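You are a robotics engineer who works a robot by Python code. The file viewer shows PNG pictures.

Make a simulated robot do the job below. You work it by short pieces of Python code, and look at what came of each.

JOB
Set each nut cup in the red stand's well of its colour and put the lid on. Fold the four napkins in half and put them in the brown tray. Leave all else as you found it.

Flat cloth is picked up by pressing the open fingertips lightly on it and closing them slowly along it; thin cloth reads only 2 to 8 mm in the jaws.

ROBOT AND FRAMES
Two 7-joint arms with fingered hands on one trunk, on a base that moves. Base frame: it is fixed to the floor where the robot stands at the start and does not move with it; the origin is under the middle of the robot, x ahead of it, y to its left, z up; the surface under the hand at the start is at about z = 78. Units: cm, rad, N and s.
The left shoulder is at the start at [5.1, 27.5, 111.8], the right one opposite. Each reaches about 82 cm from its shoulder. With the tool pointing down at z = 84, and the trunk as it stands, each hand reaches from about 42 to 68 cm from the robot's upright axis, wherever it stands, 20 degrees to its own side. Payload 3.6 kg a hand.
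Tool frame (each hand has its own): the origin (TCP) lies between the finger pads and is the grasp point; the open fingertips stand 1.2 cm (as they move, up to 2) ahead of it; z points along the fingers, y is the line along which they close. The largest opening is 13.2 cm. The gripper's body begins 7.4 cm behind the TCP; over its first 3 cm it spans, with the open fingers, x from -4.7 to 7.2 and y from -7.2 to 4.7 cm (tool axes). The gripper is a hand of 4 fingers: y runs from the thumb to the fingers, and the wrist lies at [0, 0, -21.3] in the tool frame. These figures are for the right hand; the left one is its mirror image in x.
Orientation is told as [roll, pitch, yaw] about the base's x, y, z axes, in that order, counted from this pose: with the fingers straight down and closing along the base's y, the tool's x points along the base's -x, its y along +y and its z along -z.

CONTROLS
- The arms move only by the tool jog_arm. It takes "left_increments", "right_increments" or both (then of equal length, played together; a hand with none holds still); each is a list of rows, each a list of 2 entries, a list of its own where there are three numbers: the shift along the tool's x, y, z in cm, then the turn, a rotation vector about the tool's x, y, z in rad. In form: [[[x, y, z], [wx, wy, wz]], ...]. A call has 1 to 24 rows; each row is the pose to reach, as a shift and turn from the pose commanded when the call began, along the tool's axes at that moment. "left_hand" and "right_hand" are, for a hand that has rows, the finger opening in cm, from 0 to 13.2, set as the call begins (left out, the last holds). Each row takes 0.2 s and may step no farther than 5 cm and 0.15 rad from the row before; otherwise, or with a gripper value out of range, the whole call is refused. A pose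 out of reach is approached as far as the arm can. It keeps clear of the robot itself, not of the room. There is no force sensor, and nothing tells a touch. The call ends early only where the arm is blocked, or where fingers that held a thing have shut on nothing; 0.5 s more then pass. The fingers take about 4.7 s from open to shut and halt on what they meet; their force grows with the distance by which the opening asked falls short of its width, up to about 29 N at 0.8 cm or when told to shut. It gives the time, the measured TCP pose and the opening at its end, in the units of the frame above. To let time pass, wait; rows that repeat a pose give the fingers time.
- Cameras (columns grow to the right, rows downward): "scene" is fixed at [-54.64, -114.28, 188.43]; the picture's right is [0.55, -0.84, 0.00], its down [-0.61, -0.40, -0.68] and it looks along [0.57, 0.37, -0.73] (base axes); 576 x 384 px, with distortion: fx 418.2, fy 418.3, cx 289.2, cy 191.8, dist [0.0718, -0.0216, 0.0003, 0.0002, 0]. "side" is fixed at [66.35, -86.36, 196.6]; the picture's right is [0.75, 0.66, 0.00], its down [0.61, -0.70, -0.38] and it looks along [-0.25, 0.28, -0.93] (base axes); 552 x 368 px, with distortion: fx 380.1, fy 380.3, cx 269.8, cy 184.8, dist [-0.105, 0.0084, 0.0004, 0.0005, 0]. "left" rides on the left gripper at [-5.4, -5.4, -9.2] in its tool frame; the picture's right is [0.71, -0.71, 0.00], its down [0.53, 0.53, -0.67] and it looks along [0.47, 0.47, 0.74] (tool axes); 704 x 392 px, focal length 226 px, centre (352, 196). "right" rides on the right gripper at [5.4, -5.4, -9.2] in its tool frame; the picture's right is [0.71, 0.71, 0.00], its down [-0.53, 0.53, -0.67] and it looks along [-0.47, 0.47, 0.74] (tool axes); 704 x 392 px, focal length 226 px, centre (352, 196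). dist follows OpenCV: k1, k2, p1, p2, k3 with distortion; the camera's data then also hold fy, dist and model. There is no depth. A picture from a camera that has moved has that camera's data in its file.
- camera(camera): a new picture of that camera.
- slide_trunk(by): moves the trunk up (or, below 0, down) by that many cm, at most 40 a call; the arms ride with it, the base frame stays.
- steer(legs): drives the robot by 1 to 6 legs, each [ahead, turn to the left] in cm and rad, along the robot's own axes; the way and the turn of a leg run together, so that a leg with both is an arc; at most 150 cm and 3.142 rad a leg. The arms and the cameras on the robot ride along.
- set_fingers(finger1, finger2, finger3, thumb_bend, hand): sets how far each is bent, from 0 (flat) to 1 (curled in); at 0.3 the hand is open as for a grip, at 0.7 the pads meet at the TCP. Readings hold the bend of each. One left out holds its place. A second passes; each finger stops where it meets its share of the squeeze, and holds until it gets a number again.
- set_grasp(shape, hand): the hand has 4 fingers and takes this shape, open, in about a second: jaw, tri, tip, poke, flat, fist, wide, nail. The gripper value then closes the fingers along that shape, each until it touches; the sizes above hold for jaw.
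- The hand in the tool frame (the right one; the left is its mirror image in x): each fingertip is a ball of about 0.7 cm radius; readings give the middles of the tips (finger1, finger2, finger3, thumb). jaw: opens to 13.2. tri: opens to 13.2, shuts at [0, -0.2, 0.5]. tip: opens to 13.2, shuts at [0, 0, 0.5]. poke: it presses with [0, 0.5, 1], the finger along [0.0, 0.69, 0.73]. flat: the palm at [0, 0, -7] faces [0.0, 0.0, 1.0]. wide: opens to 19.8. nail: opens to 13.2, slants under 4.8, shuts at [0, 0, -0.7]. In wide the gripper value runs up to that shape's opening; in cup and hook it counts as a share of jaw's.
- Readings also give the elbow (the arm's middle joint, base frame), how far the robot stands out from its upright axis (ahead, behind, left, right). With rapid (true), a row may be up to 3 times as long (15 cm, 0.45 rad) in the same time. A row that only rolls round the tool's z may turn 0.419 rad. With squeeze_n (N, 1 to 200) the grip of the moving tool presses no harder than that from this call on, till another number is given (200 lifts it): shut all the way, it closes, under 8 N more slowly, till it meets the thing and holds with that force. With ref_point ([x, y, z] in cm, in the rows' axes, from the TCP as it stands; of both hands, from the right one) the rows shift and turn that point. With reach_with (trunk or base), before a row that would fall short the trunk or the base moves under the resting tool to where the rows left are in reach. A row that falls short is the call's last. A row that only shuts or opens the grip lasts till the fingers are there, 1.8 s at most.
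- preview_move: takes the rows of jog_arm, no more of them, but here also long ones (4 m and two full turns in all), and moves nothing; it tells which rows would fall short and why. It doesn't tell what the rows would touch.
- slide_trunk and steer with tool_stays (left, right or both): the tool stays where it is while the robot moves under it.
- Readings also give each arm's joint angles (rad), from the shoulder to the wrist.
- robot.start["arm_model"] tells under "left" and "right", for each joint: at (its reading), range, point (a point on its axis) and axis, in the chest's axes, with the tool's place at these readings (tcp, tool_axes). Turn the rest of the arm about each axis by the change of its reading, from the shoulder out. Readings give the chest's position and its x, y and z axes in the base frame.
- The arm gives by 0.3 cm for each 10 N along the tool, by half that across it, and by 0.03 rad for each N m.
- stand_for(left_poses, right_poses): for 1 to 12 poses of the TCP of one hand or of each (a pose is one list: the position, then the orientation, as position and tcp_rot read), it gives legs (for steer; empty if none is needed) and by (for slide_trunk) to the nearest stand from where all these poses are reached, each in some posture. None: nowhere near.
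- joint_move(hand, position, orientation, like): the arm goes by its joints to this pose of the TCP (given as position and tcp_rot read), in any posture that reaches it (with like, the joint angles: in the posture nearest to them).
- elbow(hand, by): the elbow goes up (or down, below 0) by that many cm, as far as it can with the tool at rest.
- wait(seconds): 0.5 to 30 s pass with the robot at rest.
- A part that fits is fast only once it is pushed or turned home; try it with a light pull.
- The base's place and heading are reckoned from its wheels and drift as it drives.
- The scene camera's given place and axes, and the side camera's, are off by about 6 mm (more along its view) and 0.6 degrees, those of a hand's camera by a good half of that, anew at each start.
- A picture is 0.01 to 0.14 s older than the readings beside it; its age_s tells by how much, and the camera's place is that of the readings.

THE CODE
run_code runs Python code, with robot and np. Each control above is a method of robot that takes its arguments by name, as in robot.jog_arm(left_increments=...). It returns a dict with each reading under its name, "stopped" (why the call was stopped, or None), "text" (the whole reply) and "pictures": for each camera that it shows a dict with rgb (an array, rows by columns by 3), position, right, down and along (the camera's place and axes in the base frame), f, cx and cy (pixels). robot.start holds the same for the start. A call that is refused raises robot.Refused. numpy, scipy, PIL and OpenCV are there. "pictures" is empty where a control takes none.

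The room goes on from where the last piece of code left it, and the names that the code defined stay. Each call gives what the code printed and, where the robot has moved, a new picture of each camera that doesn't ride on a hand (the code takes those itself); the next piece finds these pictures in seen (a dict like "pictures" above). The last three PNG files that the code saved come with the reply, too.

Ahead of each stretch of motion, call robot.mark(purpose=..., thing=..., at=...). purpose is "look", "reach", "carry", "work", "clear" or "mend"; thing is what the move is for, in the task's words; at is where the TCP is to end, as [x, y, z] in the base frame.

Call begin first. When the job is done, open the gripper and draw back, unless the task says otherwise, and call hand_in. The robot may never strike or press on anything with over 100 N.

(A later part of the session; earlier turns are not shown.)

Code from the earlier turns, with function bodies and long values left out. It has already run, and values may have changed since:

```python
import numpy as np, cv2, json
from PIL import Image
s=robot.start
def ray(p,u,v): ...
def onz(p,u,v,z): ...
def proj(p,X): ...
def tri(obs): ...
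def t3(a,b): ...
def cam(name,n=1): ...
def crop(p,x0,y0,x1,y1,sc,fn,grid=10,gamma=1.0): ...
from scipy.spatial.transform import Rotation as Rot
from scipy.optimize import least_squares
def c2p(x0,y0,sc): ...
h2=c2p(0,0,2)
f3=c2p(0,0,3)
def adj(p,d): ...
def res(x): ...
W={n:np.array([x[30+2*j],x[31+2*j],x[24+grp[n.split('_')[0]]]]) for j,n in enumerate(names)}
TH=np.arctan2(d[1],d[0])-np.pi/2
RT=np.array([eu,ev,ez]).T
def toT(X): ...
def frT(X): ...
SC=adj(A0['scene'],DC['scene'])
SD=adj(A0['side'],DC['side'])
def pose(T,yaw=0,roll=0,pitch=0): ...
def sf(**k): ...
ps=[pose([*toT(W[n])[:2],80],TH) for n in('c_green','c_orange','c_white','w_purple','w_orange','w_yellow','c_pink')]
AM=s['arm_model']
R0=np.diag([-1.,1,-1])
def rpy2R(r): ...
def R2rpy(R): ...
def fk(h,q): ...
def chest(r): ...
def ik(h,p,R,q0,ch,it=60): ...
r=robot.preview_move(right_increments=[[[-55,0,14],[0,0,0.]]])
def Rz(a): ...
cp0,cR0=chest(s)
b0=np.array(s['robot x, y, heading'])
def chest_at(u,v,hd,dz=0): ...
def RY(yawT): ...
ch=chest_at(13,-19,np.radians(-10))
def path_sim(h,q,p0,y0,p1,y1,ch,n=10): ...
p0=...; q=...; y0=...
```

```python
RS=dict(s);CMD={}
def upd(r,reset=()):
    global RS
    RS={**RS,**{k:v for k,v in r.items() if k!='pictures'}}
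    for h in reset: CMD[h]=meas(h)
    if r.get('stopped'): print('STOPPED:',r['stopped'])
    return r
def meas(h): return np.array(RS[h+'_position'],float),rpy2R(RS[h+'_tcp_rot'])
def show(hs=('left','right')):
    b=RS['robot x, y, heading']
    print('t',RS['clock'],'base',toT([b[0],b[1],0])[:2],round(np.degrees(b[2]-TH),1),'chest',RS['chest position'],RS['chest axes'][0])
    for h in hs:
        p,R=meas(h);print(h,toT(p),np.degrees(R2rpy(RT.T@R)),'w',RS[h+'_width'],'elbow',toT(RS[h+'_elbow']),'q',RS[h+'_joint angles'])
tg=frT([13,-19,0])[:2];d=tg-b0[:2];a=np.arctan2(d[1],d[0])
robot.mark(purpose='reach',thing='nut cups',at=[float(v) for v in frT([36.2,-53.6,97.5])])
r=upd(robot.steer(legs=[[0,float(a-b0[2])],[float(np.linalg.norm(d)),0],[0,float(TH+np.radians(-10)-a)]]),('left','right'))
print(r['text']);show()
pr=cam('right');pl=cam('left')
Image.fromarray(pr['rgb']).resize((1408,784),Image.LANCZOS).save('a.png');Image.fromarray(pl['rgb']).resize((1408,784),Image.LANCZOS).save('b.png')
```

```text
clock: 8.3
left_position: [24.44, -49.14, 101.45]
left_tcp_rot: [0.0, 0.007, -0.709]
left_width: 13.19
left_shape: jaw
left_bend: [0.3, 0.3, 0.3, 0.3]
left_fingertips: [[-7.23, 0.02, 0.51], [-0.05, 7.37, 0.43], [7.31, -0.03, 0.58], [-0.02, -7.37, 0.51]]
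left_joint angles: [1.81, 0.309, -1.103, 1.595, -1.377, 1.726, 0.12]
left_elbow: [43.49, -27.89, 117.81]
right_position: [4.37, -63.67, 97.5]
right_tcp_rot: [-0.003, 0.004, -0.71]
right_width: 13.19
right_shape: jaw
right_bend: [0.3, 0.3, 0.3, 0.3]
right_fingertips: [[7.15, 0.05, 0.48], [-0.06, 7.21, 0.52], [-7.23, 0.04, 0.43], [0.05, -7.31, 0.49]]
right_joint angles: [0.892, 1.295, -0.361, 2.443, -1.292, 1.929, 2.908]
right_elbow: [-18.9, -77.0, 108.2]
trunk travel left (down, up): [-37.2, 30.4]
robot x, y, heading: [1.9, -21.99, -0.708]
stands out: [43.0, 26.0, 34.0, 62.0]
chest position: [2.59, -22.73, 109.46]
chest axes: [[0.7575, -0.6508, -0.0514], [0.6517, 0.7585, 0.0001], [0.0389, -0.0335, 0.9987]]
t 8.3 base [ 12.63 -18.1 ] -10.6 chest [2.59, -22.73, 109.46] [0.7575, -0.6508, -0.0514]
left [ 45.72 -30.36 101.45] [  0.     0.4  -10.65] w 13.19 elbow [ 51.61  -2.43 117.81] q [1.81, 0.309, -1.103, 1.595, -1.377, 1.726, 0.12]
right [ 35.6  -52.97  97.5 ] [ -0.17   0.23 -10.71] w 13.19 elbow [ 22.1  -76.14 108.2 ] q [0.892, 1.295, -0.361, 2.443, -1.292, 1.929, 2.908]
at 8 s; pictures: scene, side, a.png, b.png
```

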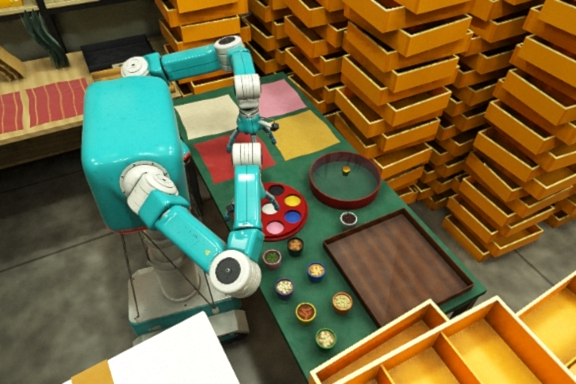

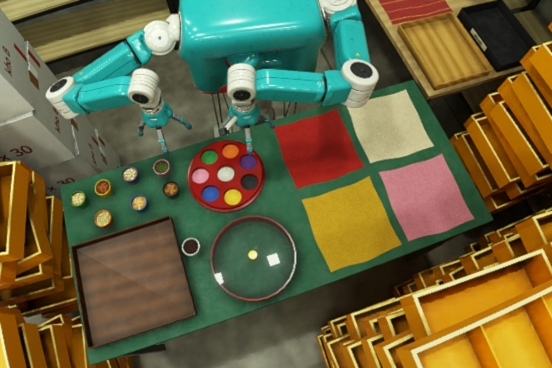

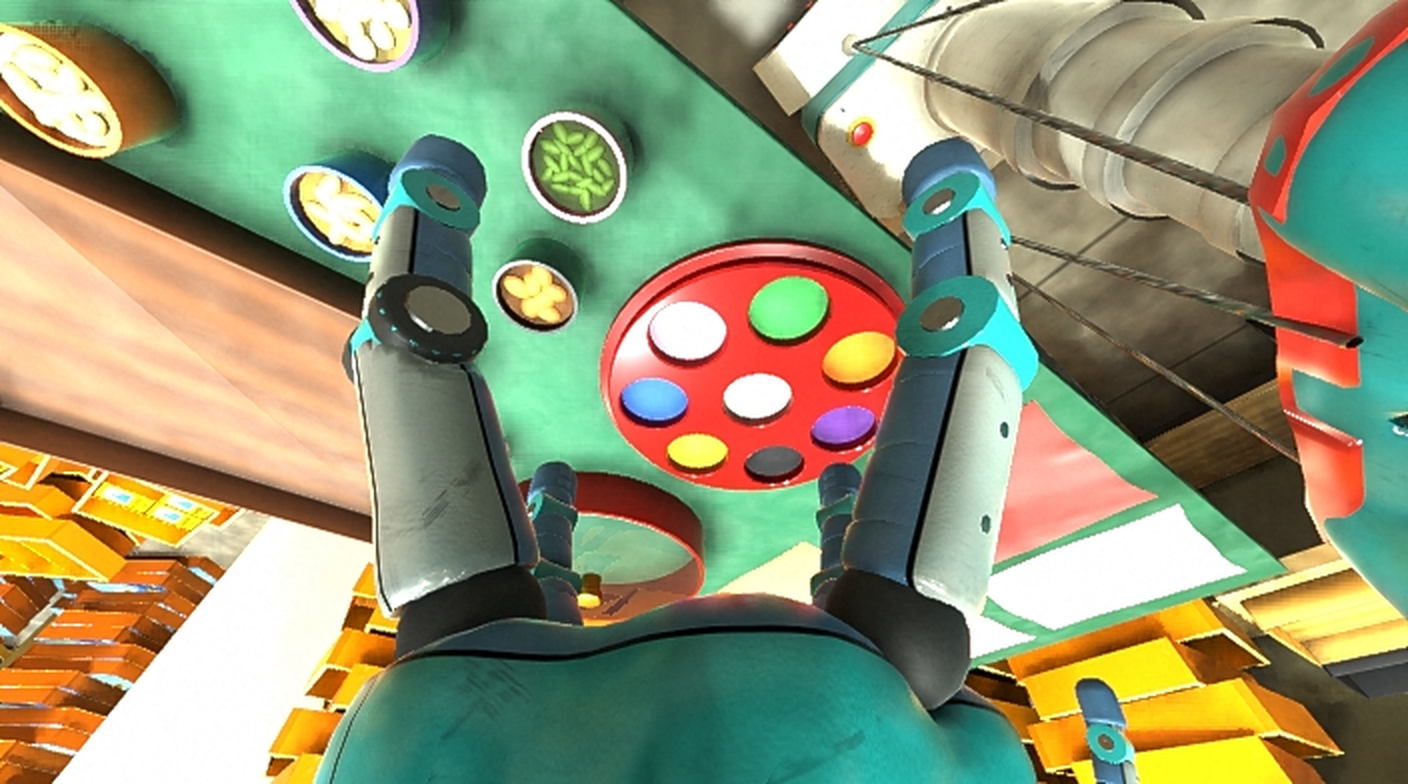

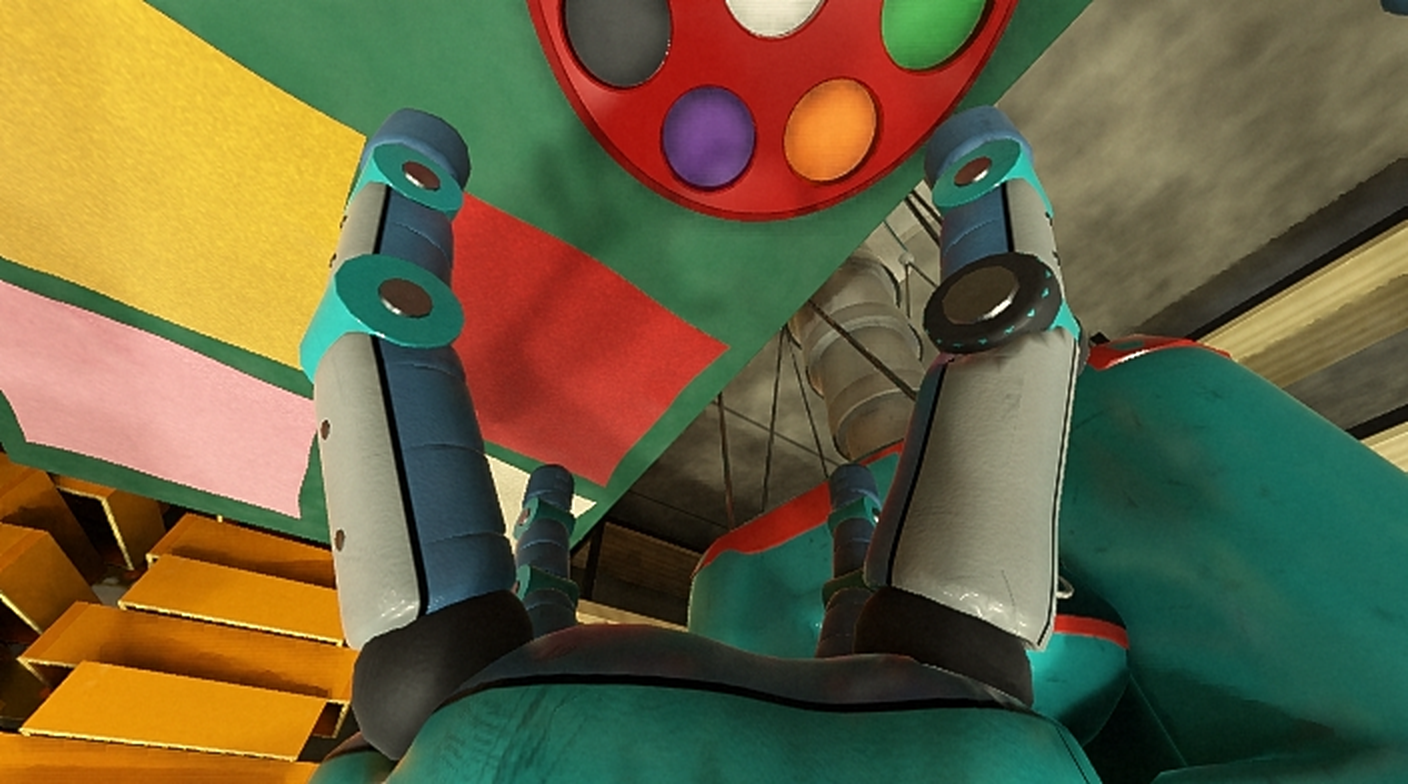

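```python
def sample(p,XT):
    sh=XT.shape[:-1];X=frT(XT.reshape(-1,3))-p['position']
    c=X@np.array([p['right'],p['down'],p['along']]).T
    zz=np.maximum(c[:,2],1e-3);x=c[:,0]/zz;y=c[:,1]/zz
    if 'dist' in p:
        k1,k2,p1,p2,k3=p['dist'];r2=np.minimum(x*x+y*y,3);f=1+k1*r2+k2*r2*r2
        x,y=x*f+2*p1*x*y+p2*(r2+2*x*x),y*f+p1*(r2+2*y*y)+2*p2*x*y
    U=(p['f']*x+p['cx']).reshape(sh).astype(np.float32);V=(p.get('fy',p['f'])*y+p['cy']).reshape(sh).astype(np.float32)
    return cv2.remap(p['rgb'],np.clip(U,-9,9999),np.clip(V,-9,9999),cv2.INTER_CUBIC)
def top(p,u0,u1,v0,v1,z,sc=30,fn=None,circ=(),pts=(),grid=2,gamma=1):
    # picture: up = +u (away from the robot), left = +v
    us=u1-(np.arange(int((u1-u0)*sc))+.5)/sc;vs=v1-(np.arange(int((v1-v0)*sc))+.5)/sc
    VV,UU=np.meshgrid(vs,us);im=sample(p,np.dstack([UU,VV,np.full_like(UU,z)])).copy()
    if gamma!=1: im=(255*(im/255.)**gamma).astype(np.uint8)
    px=lambda u,v:(int(round((v1-v)*sc)),int(round((u1-u)*sc)))
    for u in range(int(np.ceil(u0/grid))*grid,int(u1)+1,grid):
        y=px(u,0)[1];cv2.line(im,(0,y),(10,y),(255,255,255),1);cv2.putText(im,str(u),(12,y+4),0,.4,(255,255,255),1)
        for v in range(int(np.ceil(v0/grid))*grid,int(v1)+1,grid): cv2.circle(im,px(u,v),1,(0,0,0),-1)
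    for v in range(int(np.ceil(v0/grid))*grid,int(v1)+1,grid):
        x=px(0,v)[0];cv2.line(im,(x,0),(x,10),(255,255,255),1);cv2.putText(im,str(v),(x-14,22),0,.4,(255,255,255),1)
    for u,v,rr in circ:
        for a in np.arange(0,6.28,.15): cv2.circle(im,px(u+rr*np.cos(a),v+rr*np.sin(a)),1,(0,255,255),-1)
        cv2.drawMarker(im,px(u,v),(0,255,255),0,8)
    for u,v in pts: cv2.drawMarker(im,px(u,v),(255,0,255),0,12)
    if fn: Image.fromarray(im).save(fn)
    return im
WT={n:toT(X) for n,X in W.items()}
cols=['white','black','pink','blue','purple','yellow','orange','green']
wc=[(*WT['w_'+c][:2],2.75) for c in cols];cc=[(*WT['c_'+c][:2],2.75) for c in cols]
pr1=cam('right',4);pl1=cam('left',4)
top(pr1,30,64,-56,-22,79.3,30,'a.png',wc,gamma=1.5);top(pl1,30,64,-56,-22,79.3,30,'b.png',wc);top(pr1,30,58,-86,-50,81.2,30,'c.png',cc,gamma=1.5);
```

```text
at 8 s; pictures: a.png, b.png, c.png
```

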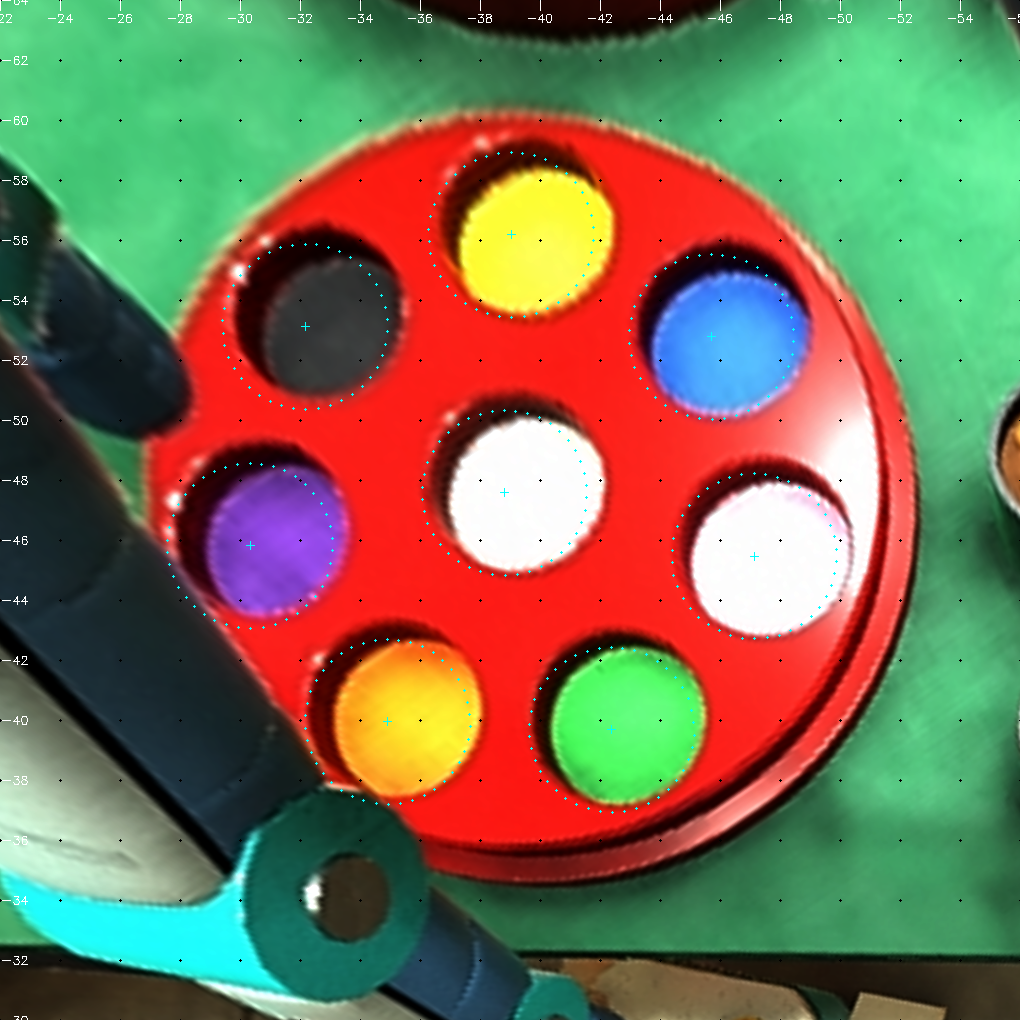

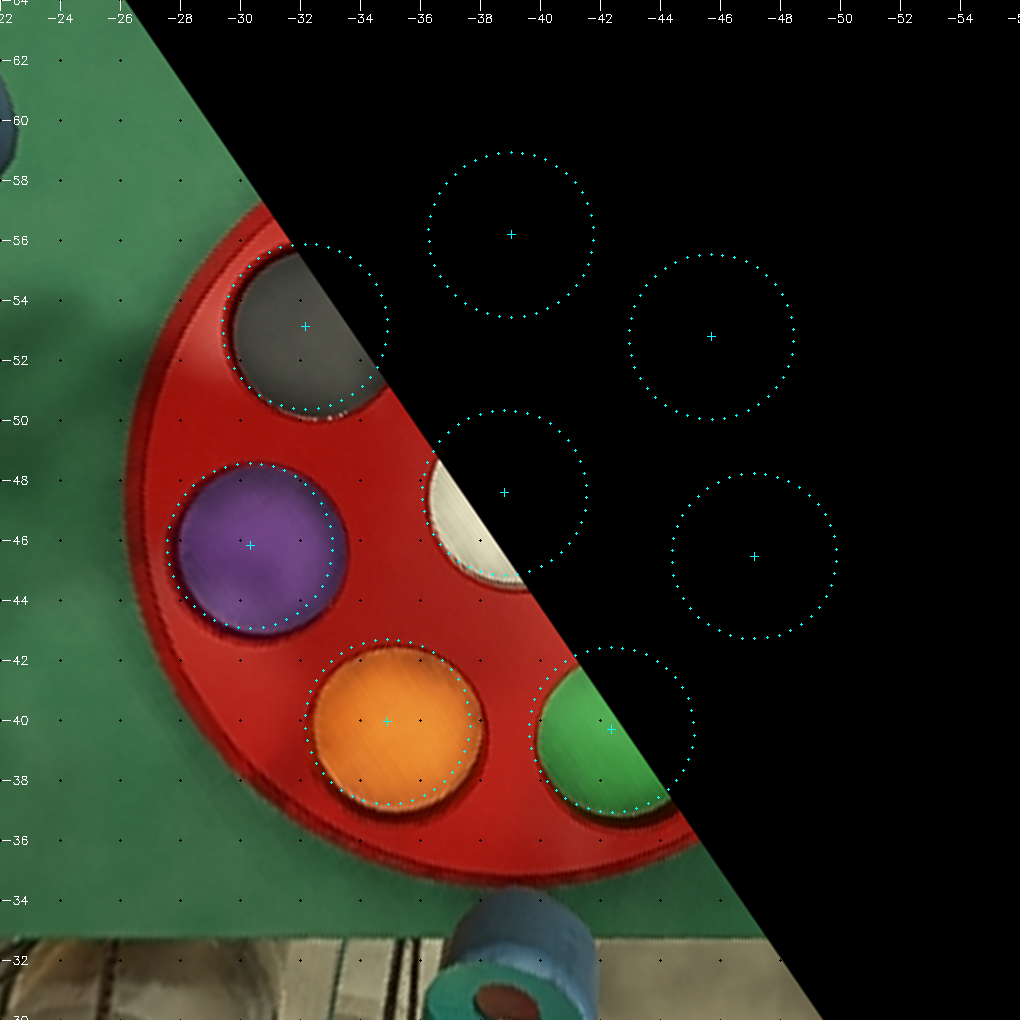

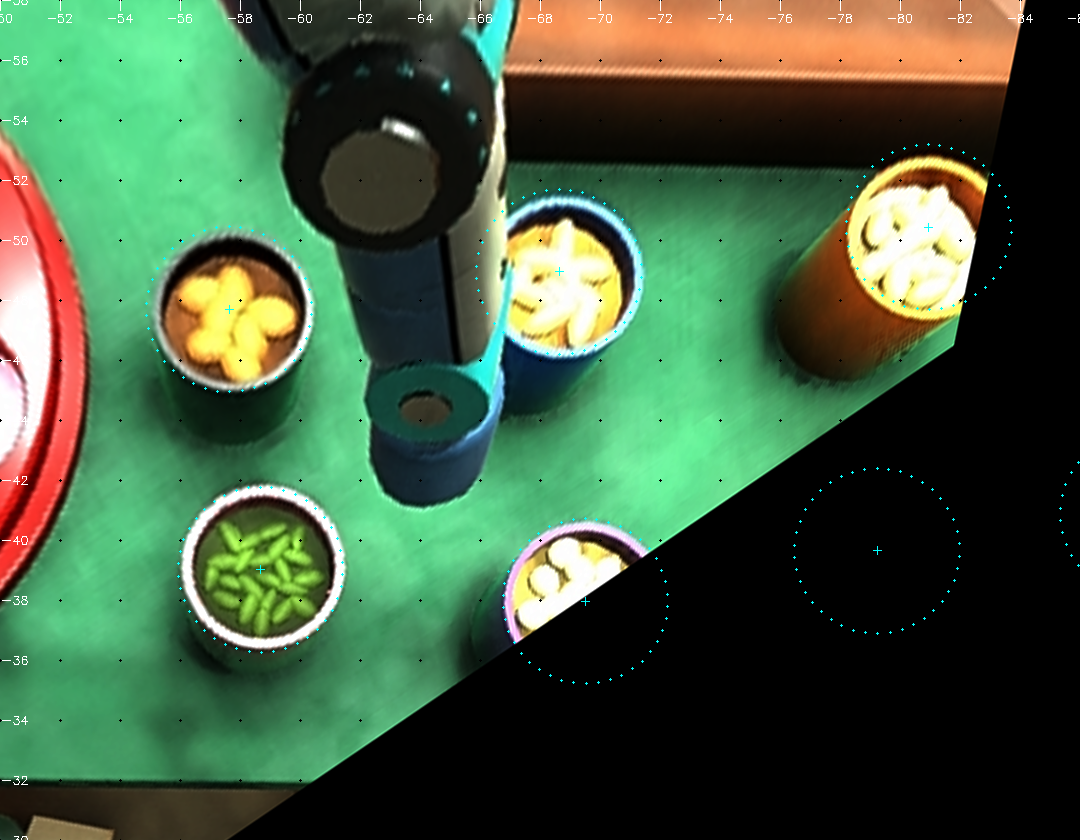

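```python
from scipy.spatial.transform import Slerp
def P_(u,v,z,yaw=None,R=None):
    return (frT([u,v,z]), R if R is not None else RY(np.radians(yaw)))
def dense(start,wps,rad=4.0,n=40):
    # polyline with rounded corners; orientation runs along the same parameter
    Ps=[start[0]]+[w[0] for w in wps];Rs=Rot.from_matrix([start[1]]+[w[1] for w in wps])
    K=len(Ps)-1;sl=Slerp(np.arange(K+1),Rs);Ps=np.array(Ps)
    L=np.maximum(np.linalg.norm(np.diff(Ps,axis=0),axis=1),1e-6)
    def lin(t):
        i=min(int(t),K-1);return Ps[i]+(Ps[i+1]-Ps[i])*(t-i)
    ts=np.linspace(0,K,K*n+1);out=[]
    for t in ts:
        p=lin(t);i=int(round(t))
        if 0<i<K:
            a=min(rad/L[i-1],.5 if i>1 else .8);b=min(rad/L[i],.5 if i<K-1 else .8)
        for i in range(1,K):
            a=min(rad/L[i-1],.5 if i>1 else .8);b=min(rad/L[i],.5 if i<K-1 else .8)
            if i-a<t<i+b:
                w=.5*(t-(i-a))/a if t<i else .5+.5*(t-i)/b
                p=(1-w)**2*lin(i-a)+2*w*(1-w)*Ps[i]+w*w*lin(i+b)
        out.append(p)
    return np.array(out),sl(ts)
def cost(D,step,rstep):
    P,R=D;dp=np.linalg.norm(np.diff(P,axis=0),axis=1)/step;dr=(R[1:]*R[:-1].inv()).magnitude()/rstep
    return np.maximum(np.maximum(dp,dr),1e-6)
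def timing(total,acc=2.0):
    n=max(int(np.ceil(total+acc*0.75)),1);t=(np.arange(n)+.5)
    v=np.minimum(1,np.minimum(t/acc+.15,(n-t)/acc+.15));c=np.cumsum(v)
    while total/c[-1]>1.02:
        n+=1;t=(np.arange(n)+.5);v=np.minimum(1,np.minimum(t/acc+.15,(n-t)/acc+.15));c=np.cumsum(v)
    return c/c[-1]
def pick_rows(D,c,fr):
    P,R=D;cs=np.concatenate([[0],np.cumsum(c)]);idx=np.interp(fr*cs[-1],cs,np.arange(len(P)))
    sl=Slerp(np.arange(len(P)),R)
    return [(np.array([np.interp(i,np.arange(len(P)),P[:,k]) for k in range(3)]),sl(min(i,len(P)-1)).as_matrix()) for i in idx]
def rel(st,poses):
    p0,Ra=st
    return [[[float(x) for x in Ra.T@(p-p0)],[float(x) for x in Rot.from_matrix(Ra.T@R).as_rotvec()]] for p,R in poses]
def play(rows,hand={},preview=False,fresh=True,**kw):
    hs=list(rows);n=len(rows[hs[0]])
    if fresh:
        for h in hs: CMD[h]=meas(h)
    if preview:
        ix=np.unique(np.linspace(0,n-1,min(n,24)).round().astype(int))
        r=robot.preview_move(**{h+'_increments':rel(CMD[h],[rows[h][i] for i in ix]) for h in hs});print(r['text'].split('\n')[0] if 'every row' in r['text'] else r['text']);return r
    for i in range(0,n,24):
        a={h+'_increments':rel(CMD[h],rows[h][i:i+24]) for h in hs}
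        if i==0: a.update({h+'_hand':float(w) for h,w in hand.items()})
        r=upd(robot.jog_arm(**a,**kw))
        for h in hs: CMD[h]=rows[h][min(i+24,n)-1]
        if r['stopped']:
            print(r['text'])
            for h in hs: CMD[h]=meas(h)
            break
    return r
def plan(paths,step=4.0,rstep=.13,rad=4.0,fresh=True,minrows=0,acc=2.0):
    D={h:dense(meas(h) if fresh else CMD[h],w,rad) for h,w in paths.items()}
    C={h:cost(D[h],step,rstep) for h in D}
    fr=timing(max(max(c.sum() for c in C.values()),minrows),acc)
    return {h:pick_rows(D[h],C[h],fr) for h in D}
def go(paths,hand={},step=4.0,rstep=.13,rad=4.0,fresh=True,preview=False,minrows=0,acc=2.0,**kw):
    return play(plan(paths,step,rstep,rad,fresh,minrows,acc),hand,preview,fresh,**kw)
def grip(hand,n=1,**kw):
    return play({h:[CMD[h]]*n for h in hand},hand,fresh=False,**kw)
def mark(purpose,thing,T): robot.mark(purpose=purpose,thing=thing,at=[float(round(x,2)) for x in frT(T)])
YAW={'purple':56.8,'black':50.2,'yellow':43.5,'blue':37,'pink':30.7,'green':24.3,'orange':63,'white':45}
pa={'right':[P_(39.05,-58.75,88,YAW['pink'])],'left':[P_(52,0,101,80)]}
go(pa,preview=True)
mark('reach','pink nut cup',[39.05,-58.75,81.2])
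r=go(pa,hand={'right':7.6});show();print(RS['right_fingertips'])
pr2=cam('right',4);Image.fromarray(pr2['rgb']).resize((1408,784),Image.LANCZOS).save('a.png')
top(pr2,32,54,-72,-48,81.2,40,'b.png',cc,gamma=1.5);
```

```text
every row is in reach
t 12.3 base [ 12.63 -18.1 ] -10.6 chest [2.61, -22.73, 109.54] [0.7575, -0.6508, -0.0512]
left [ 51.89   0.   101.06] [ 0.29  0.23 79.76] w 13.19 elbow [ 45.7   28.07 118.49] q [1.527, 1.318, -1.037, 2.208, -1.227, 1.676, 1.272]
right [ 39.03 -58.7   88.17] [-0.11  0.   30.49] w 7.55 elbow [ 16.93 -77.39 108.4 ] q [0.688, 1.442, -0.588, 2.3, -1.602, 1.618, 1.847]
[[4.37, 0.0, 0.59], [0.01, 4.39, 0.55], [-4.41, -0.01, 0.5], [0.03, -4.49, 0.56]]
at 12 s; pictures: scene, side, a.png, b.png
```

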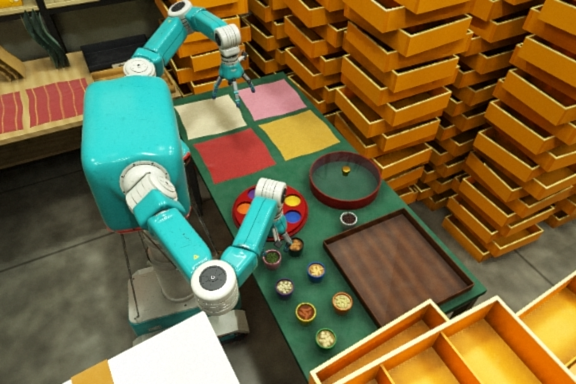

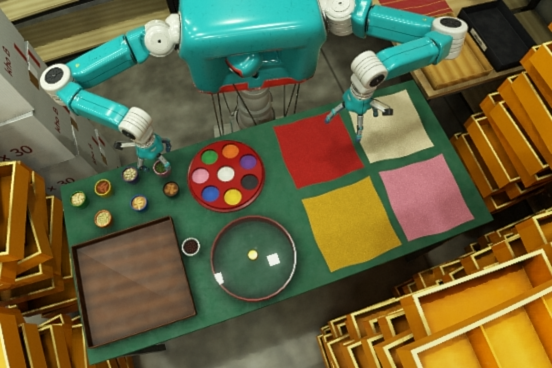

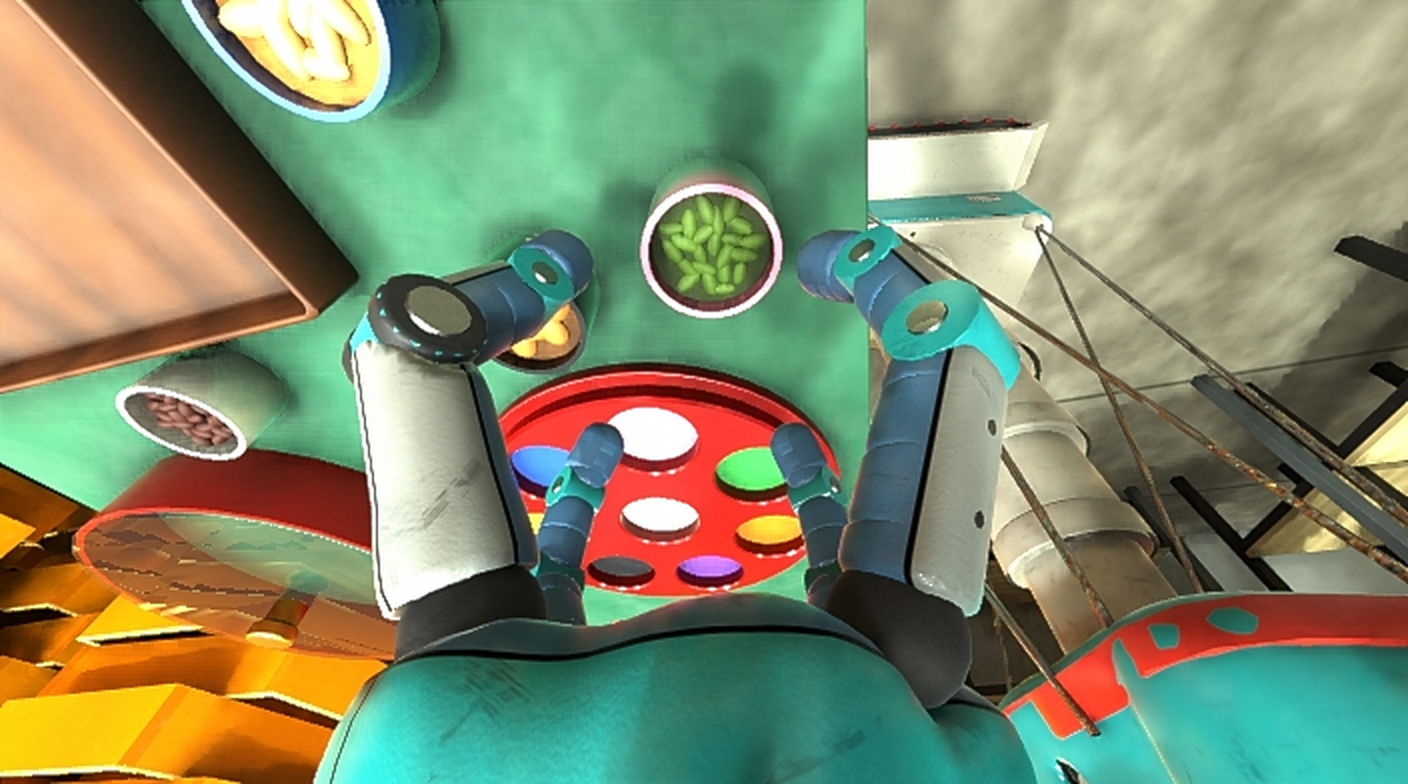

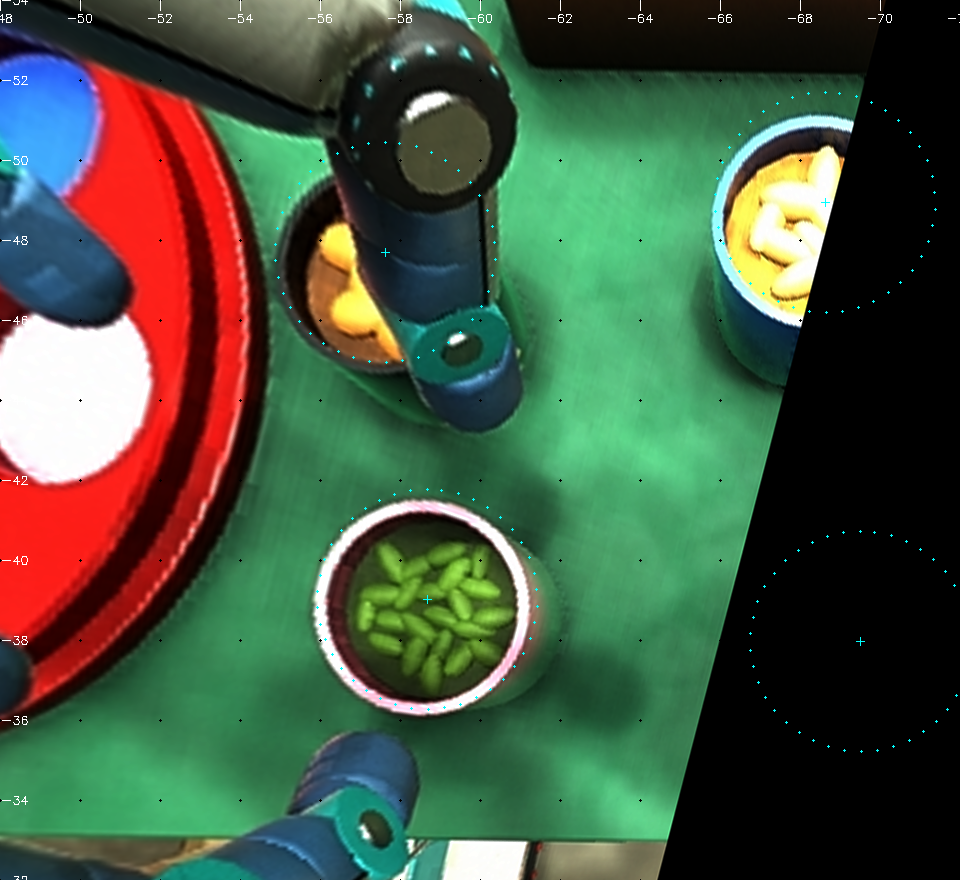

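```python
def tool_ray(p,h,u,v):
    o,r=ray(p,u,v);pp,R=meas(h);return R.T@(o-pp),R.T@r
for nm,uv in[('mid',(440,309)),('dist',(546,274))]:
    o,r=tool_ray(pr2,'right',*h2(*uv))
    for xx in(.7,1.0): print(nm,o+r*(xx-o[0])/r[0])
pp,R=meas('right');tips=np.array(RS['right_fingertips'])@R.T+pp
uv=proj(pr2,tips);print(uv)
im=crop(pr2,235,85,465,255,6,'a.png',gamma=1.0)
for X,(u,v) in zip(tips,uv):
    rr=226*.7/np.dot(X-pr2['position'],pr2['along'])
    cv2.circle(im,(int((u-235+.5)*6),int((v-85+.5)*6)),int(rr*6),(255,255,0),1)
Image.fromarray(im).save('a.png')
def fitcirc(p,c,r0,z,dr=.6,sign=None,chan=None,it=2):
    # strongest colour edge along radial lines, robust circle fit on the plane z (table frame)
    c=np.array(c[:2],float);an=np.linspace(0,2*np.pi,90,endpoint=False);E=np.stack([np.cos(an),np.sin(an)],1)
    for k in range(it):
        rs=np.arange(r0-dr,r0+dr,.02);XY=c+rs[None,:,None]*E[:,None,:]
        im=sample(p,np.dstack([XY,np.full(XY.shape[:2],z)])).astype(np.float32)
        f=im if chan is None else chan(im)[...,None]
        f=cv2.GaussianBlur(f,(9,1),2).reshape(len(an),len(rs),-1);g=np.gradient(f,axis=1)
        g=np.linalg.norm(g,axis=2) if sign is None else sign*g[...,0]
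        j=g.argmax(1);w=g.max(1);ok=(j>0)&(j<len(rs)-1)&(w>.25*np.median(w))
        Q=(c+rs[j][:,None]*E)[ok]
        best=None;rng=np.random.default_rng(0)
        for _ in range(300):
            a=Q[rng.choice(len(Q),3,replace=False)]
            try: sol=np.linalg.solve(np.c_[2*a,np.ones(3)],(a**2).sum(1))
            except: continue
            rr=np.sqrt(max(sol[2]+sol[0]**2+sol[1]**2,0))
            if abs(rr-r0)>.22: continue
            inl=np.abs(np.linalg.norm(Q-sol[:2],axis=1)-rr)<.05
            if best is None or inl.sum()>best.sum(): best=inl
        if best is None: return c,r0,0
        a=Q[best];sol=np.linalg.lstsq(np.c_[2*a,np.ones(len(a))],(a**2).sum(1),rcond=None)[0]
        c=sol[:2];rr=np.sqrt(sol[2]+c@c);dr=.25
    return c,round(float(rr),3),int(best.sum())
print(fitcirc(pr2,WT['c_pink'],2.7,81.2),fitcirc(pr1,WT['c_pink'],2.7,81.2))
```

```text
mid [ 0.7  -5.6  -4.12]
mid [ 1.   -5.58 -4.45]
dist [ 0.7  -4.67 -1.88]
dist [ 1.   -4.71 -2.35]
[[419.15 125.07]
 [400.45 217.45]
 [302.87 218.29]
 [282.12 123.29]]
(array([ 38.81, -58.54]), 2.689, 90) (array([ 39.09, -58.78]), 2.714, 60)
at 12 s; pictures: a.png
```

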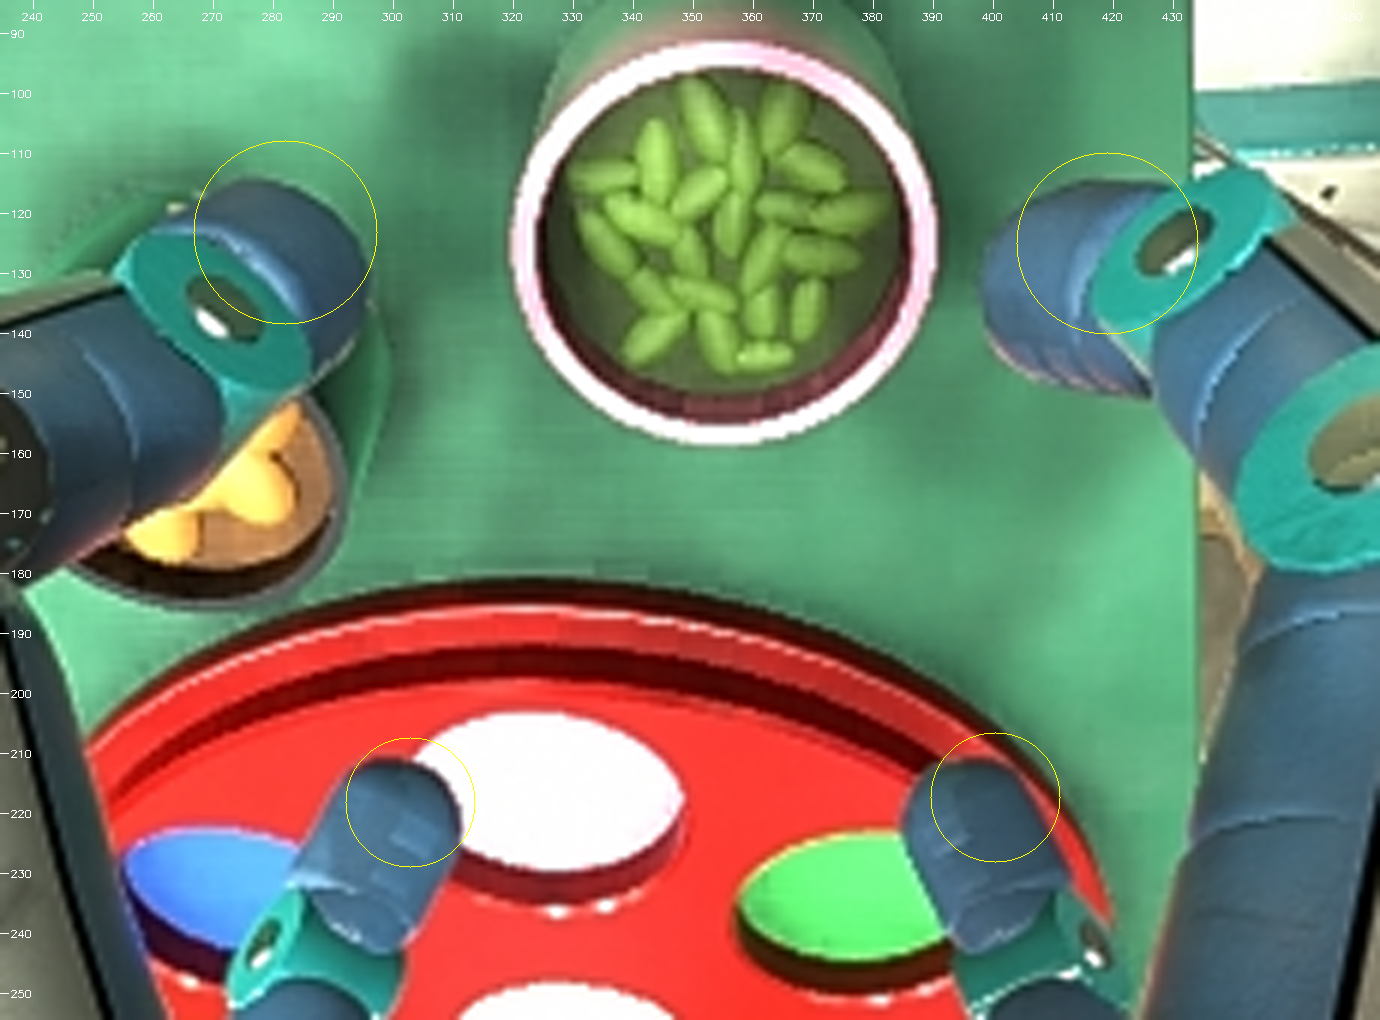

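```python
CAL={'right':np.zeros(6),'left':np.zeros(6)}
def calp(p,R,d):
    q=dict(p);Rw=Rot.from_rotvec(R@d[3:]).as_matrix();q['position']=np.array(p['position'])+R@d[:3]
    for k in('right','down','along'): q[k]=Rw@np.array(p[k])
    return q
obs_t=np.array([[413.7,130],[396,221.5],[300.5,221.5],[281,129.8]])
def rs_(d): return np.concatenate([(proj(calp(pr2,R,d),tips)-obs_t).ravel()/1.2,d[:3]/.3,d[3:]/.005])
so=least_squares(rs_,np.zeros(6));CAL['right']=so.x;print(so.x[:3],np.degrees(so.x[3:]),so.fun[:8])
def hcam(h,n=3):
    p=cam(h,n);return calp(p,meas(h)[1],CAL[h])
p=calp(pr2,R,CAL['right']);p1=calp(pr1,RY(np.radians(-10.7)),CAL['right'])
for z in(80.8,81.0,81.2,81.4): print(z,fitcirc(p,WT['c_pink'],2.7,z),fitcirc(p1,WT['c_pink'],2.7,z))
```

```text
[ 0.32 -0.09 -0.05] [ 0.06  0.11 -0.06] [ 0.2   0.97  0.78 -0.85  0.3  -0.17 -0.87 -0.35]
80.8 (array([ 38.76, -58.58]), 2.611, 56) (array([ 38.67, -58.78]), 2.57, 61)
81.0 (array([ 38.74, -58.66]), 2.569, 59) (array([ 38.8 , -58.83]), 2.741, 60)
81.2 (array([ 38.56, -58.81]), 2.693, 63) (array([ 38.73, -58.82]), 2.724, 89)
81.4 (array([ 38.55, -58.89]), 2.665, 70) (array([ 38.65, -58.81]), 2.703, 90)
at 12 s; pictures: none, as the robot has not moved
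```

```python
r=go({'right':[P_(38.6,-58.85,80.6,YAW['pink'])]},step=2.5)
show(['right'])
r=grip({'right':0},squeeze_n=8);show(['right']);print(RS['right_fingertips'])
pr3=hcam('right');Image.fromarray(pr3['rgb']).resize((1408,784),Image.LANCZOS).save('a.png')
top(pr3,33,44,-64,-53,81.3,60,'b.png',[(*toT(meas('right')[0])[:2],2.68)],grid=1,gamma=1.5);
```

```text
t 13.7 base [ 12.63 -18.1 ] -10.6 chest [2.61, -22.73, 109.54] [0.7575, -0.6509, -0.0512]
right [ 38.59 -58.84  80.56] [ 0.    0.   30.66] w 7.55 elbow [ 16.18 -77.12 104.6 ] q [0.553, 1.365, -0.695, 2.265, -1.822, 1.506, 1.822]
t 15.5 base [ 12.63 -18.1 ] -10.6 chest [2.61, -22.73, 109.54] [0.7574, -0.6509, -0.0512]
right [ 38.57 -58.84  80.55] [-0.11  0.   30.6 ] w 4.83 elbow [ 16.18 -77.12 104.6 ] q [0.553, 1.365, -0.695, 2.267, -1.822, 1.504, 1.822]
[[3.2, -0.02, 0.51], [0.04, 3.16, 0.42], [-2.99, 0.07, 0.53], [0.01, -3.04, 0.46]]
at 16 s; pictures: scene, side, a.png, b.png
```

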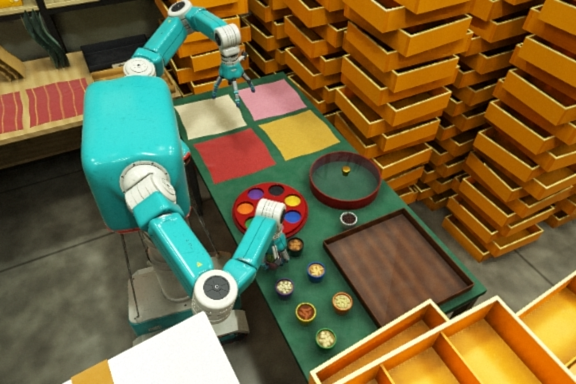

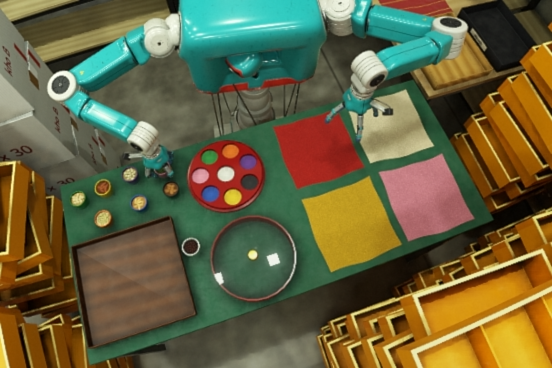

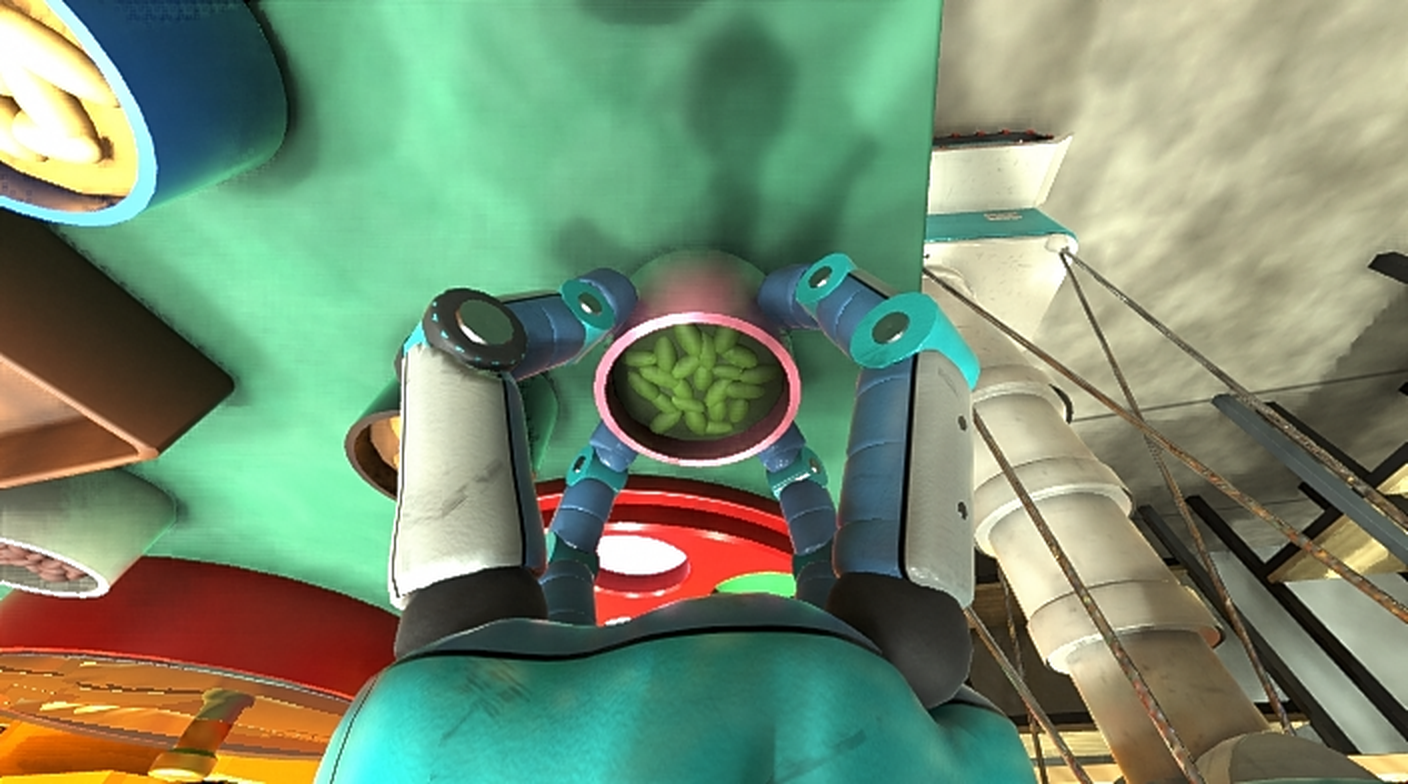

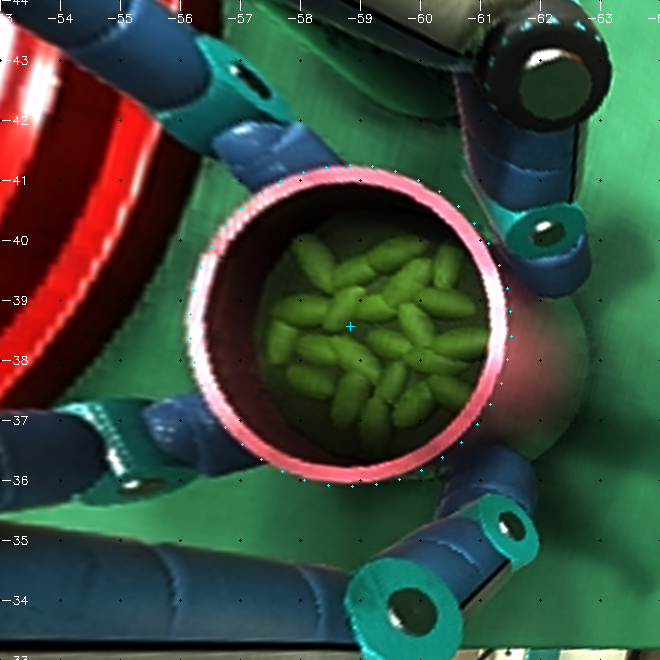

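```python
def cur(h='right'): return toT(meas(h)[0])
mark('carry','pink nut cup',[45.4,-47.5,82.2])
c=cur()
r=go({'right':[P_(c[0],c[1],86,YAW['pink']),P_(45.3,-47.5,86.5,YAW['pink'])]},step=3,rad=3);show(['right'])
pr4=hcam('right');Image.fromarray(pr4['rgb']).resize((1408,784),Image.LANCZOS).save('a.png')
redsc=lambda im: im[...,0]-1.5*np.maximum(im[...,1],im[...,2])
for z in(79.3,79.6,79.9):
    print(z)
    for cn in cols: print(' ',cn,fitcirc(pr4,WT['w_'+cn]+[0,-.4,0],3.0,z,dr=.7,sign=1,chan=redsc),fitcirc(p1,WT['w_'+cn]+[0,-.4,0],3.0,z,dr=.7,sign=1,chan=redsc))
top(pr4,32,62,-54,-24,79.6,35,'b.png',[(a,b-.4,3) for a,b,_ in wc],gamma=1.5);
```

```text
t 17.6 base [ 12.63 -18.1 ] -10.6 chest [2.62, -22.75, 109.38] [0.7574, -0.6509, -0.0522]
right [ 45.25 -47.47  86.54] [ 0.17 -0.11 31.06] w 4.83 elbow [ 29.63 -71.57 103.3 ] q [1.007, 1.007, -0.864, 2.171, -1.728, 1.749, 2.128]
79.3
  white (array([ 48.1 , -39.17]), 3.051, 34) (array([ 47.45, -39.27]), 2.902, 59)
  black (array([ 52.94, -32.45]), 2.928, 35) (array([ 52.97, -32.73]), 2.845, 54)
  pink (array([ 45.13, -47.41]), 2.873, 55) (array([ 45.2 , -47.54]), 2.827, 86)
  blue (array([ 52.37, -46.01]), 2.846, 42) (array([ 52.48, -46.16]), 2.843, 81)
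  purple (array([ 45.5 , -30.57]), 3.013, 41) (array([ 45.92, -30.53]), 2.973, 39)
  yellow (array([ 55.72, -39.48]), 2.83, 34) (array([ 55.92, -39.63]), 2.854, 59)
  orange (array([ 39.7 , -35.02]), 2.943, 34) (array([ 39.93, -35.18]), 2.872, 55)
  green (array([ 39.6 , -42.72]), 2.862, 27) (array([ 39.66, -42.64]), 2.877, 68)
79.6
  white (array([ 48.06, -38.52]), 2.982, 29) (array([ 47.26, -39.46]), 2.876, 67)
  black (array([ 52.73, -32.85]), 2.87, 39) (array([ 52.97, -32.73]), 2.87, 43)
  pink (array([ 45.09, -47.55]), 2.832, 55) (array([ 45.04, -47.65]), 2.822, 79)
  blue (array([ 52.22, -46.14]), 2.843, 45) (array([ 52.26, -46.25]), 2.84, 77)
  purple (array([ 45.35, -31.14]), 3.016, 33) (array([ 45.81, -30.91]), 2.98, 38)
  yellow (array([ 55.6 , -39.65]), 2.858, 33) (array([ 55.77, -39.73]), 2.898, 48)
  orange (array([ 39.6, -35.3]), 3.047, 35) (array([ 39.8 , -35.43]), 2.844, 57)
  green (array([ 39.72, -42.97]), 2.839, 37) (array([ 39.51, -42.89]), 2.841, 70)
79.9
  white (array([ 47.25, -38.82]), 3.125, 34) (array([ 47.1 , -39.61]), 2.881, 65)
  black (array([ 52.71, -33.24]), 2.907, 30) (array([ 52.7 , -32.96]), 2.861, 62)
  pink (array([ 45.06, -47.67]), 2.814, 51) (array([ 44.9, -47.7]), 2.82, 82)
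  blue (array([ 52.06, -46.26]), 2.828, 42) (array([ 52.12, -46.32]), 2.844, 76)
  purple (array([ 45.46, -31.54]), 2.856, 46) (array([ 45.57, -31.15]), 2.941, 46)
  yellow (array([ 55.41, -39.83]), 2.92, 31) (array([ 55.51, -39.9 ]), 2.905, 45)
  orange (array([ 39.67, -35.65]), 2.998, 35) (array([ 39.68, -35.66]), 2.835, 58)
  green (array([ 39.76, -43.16]), 2.845, 39) (array([ 39.44, -42.93]), 2.858, 79)
at 18 s; pictures: scene, side, a.png, b.png
```

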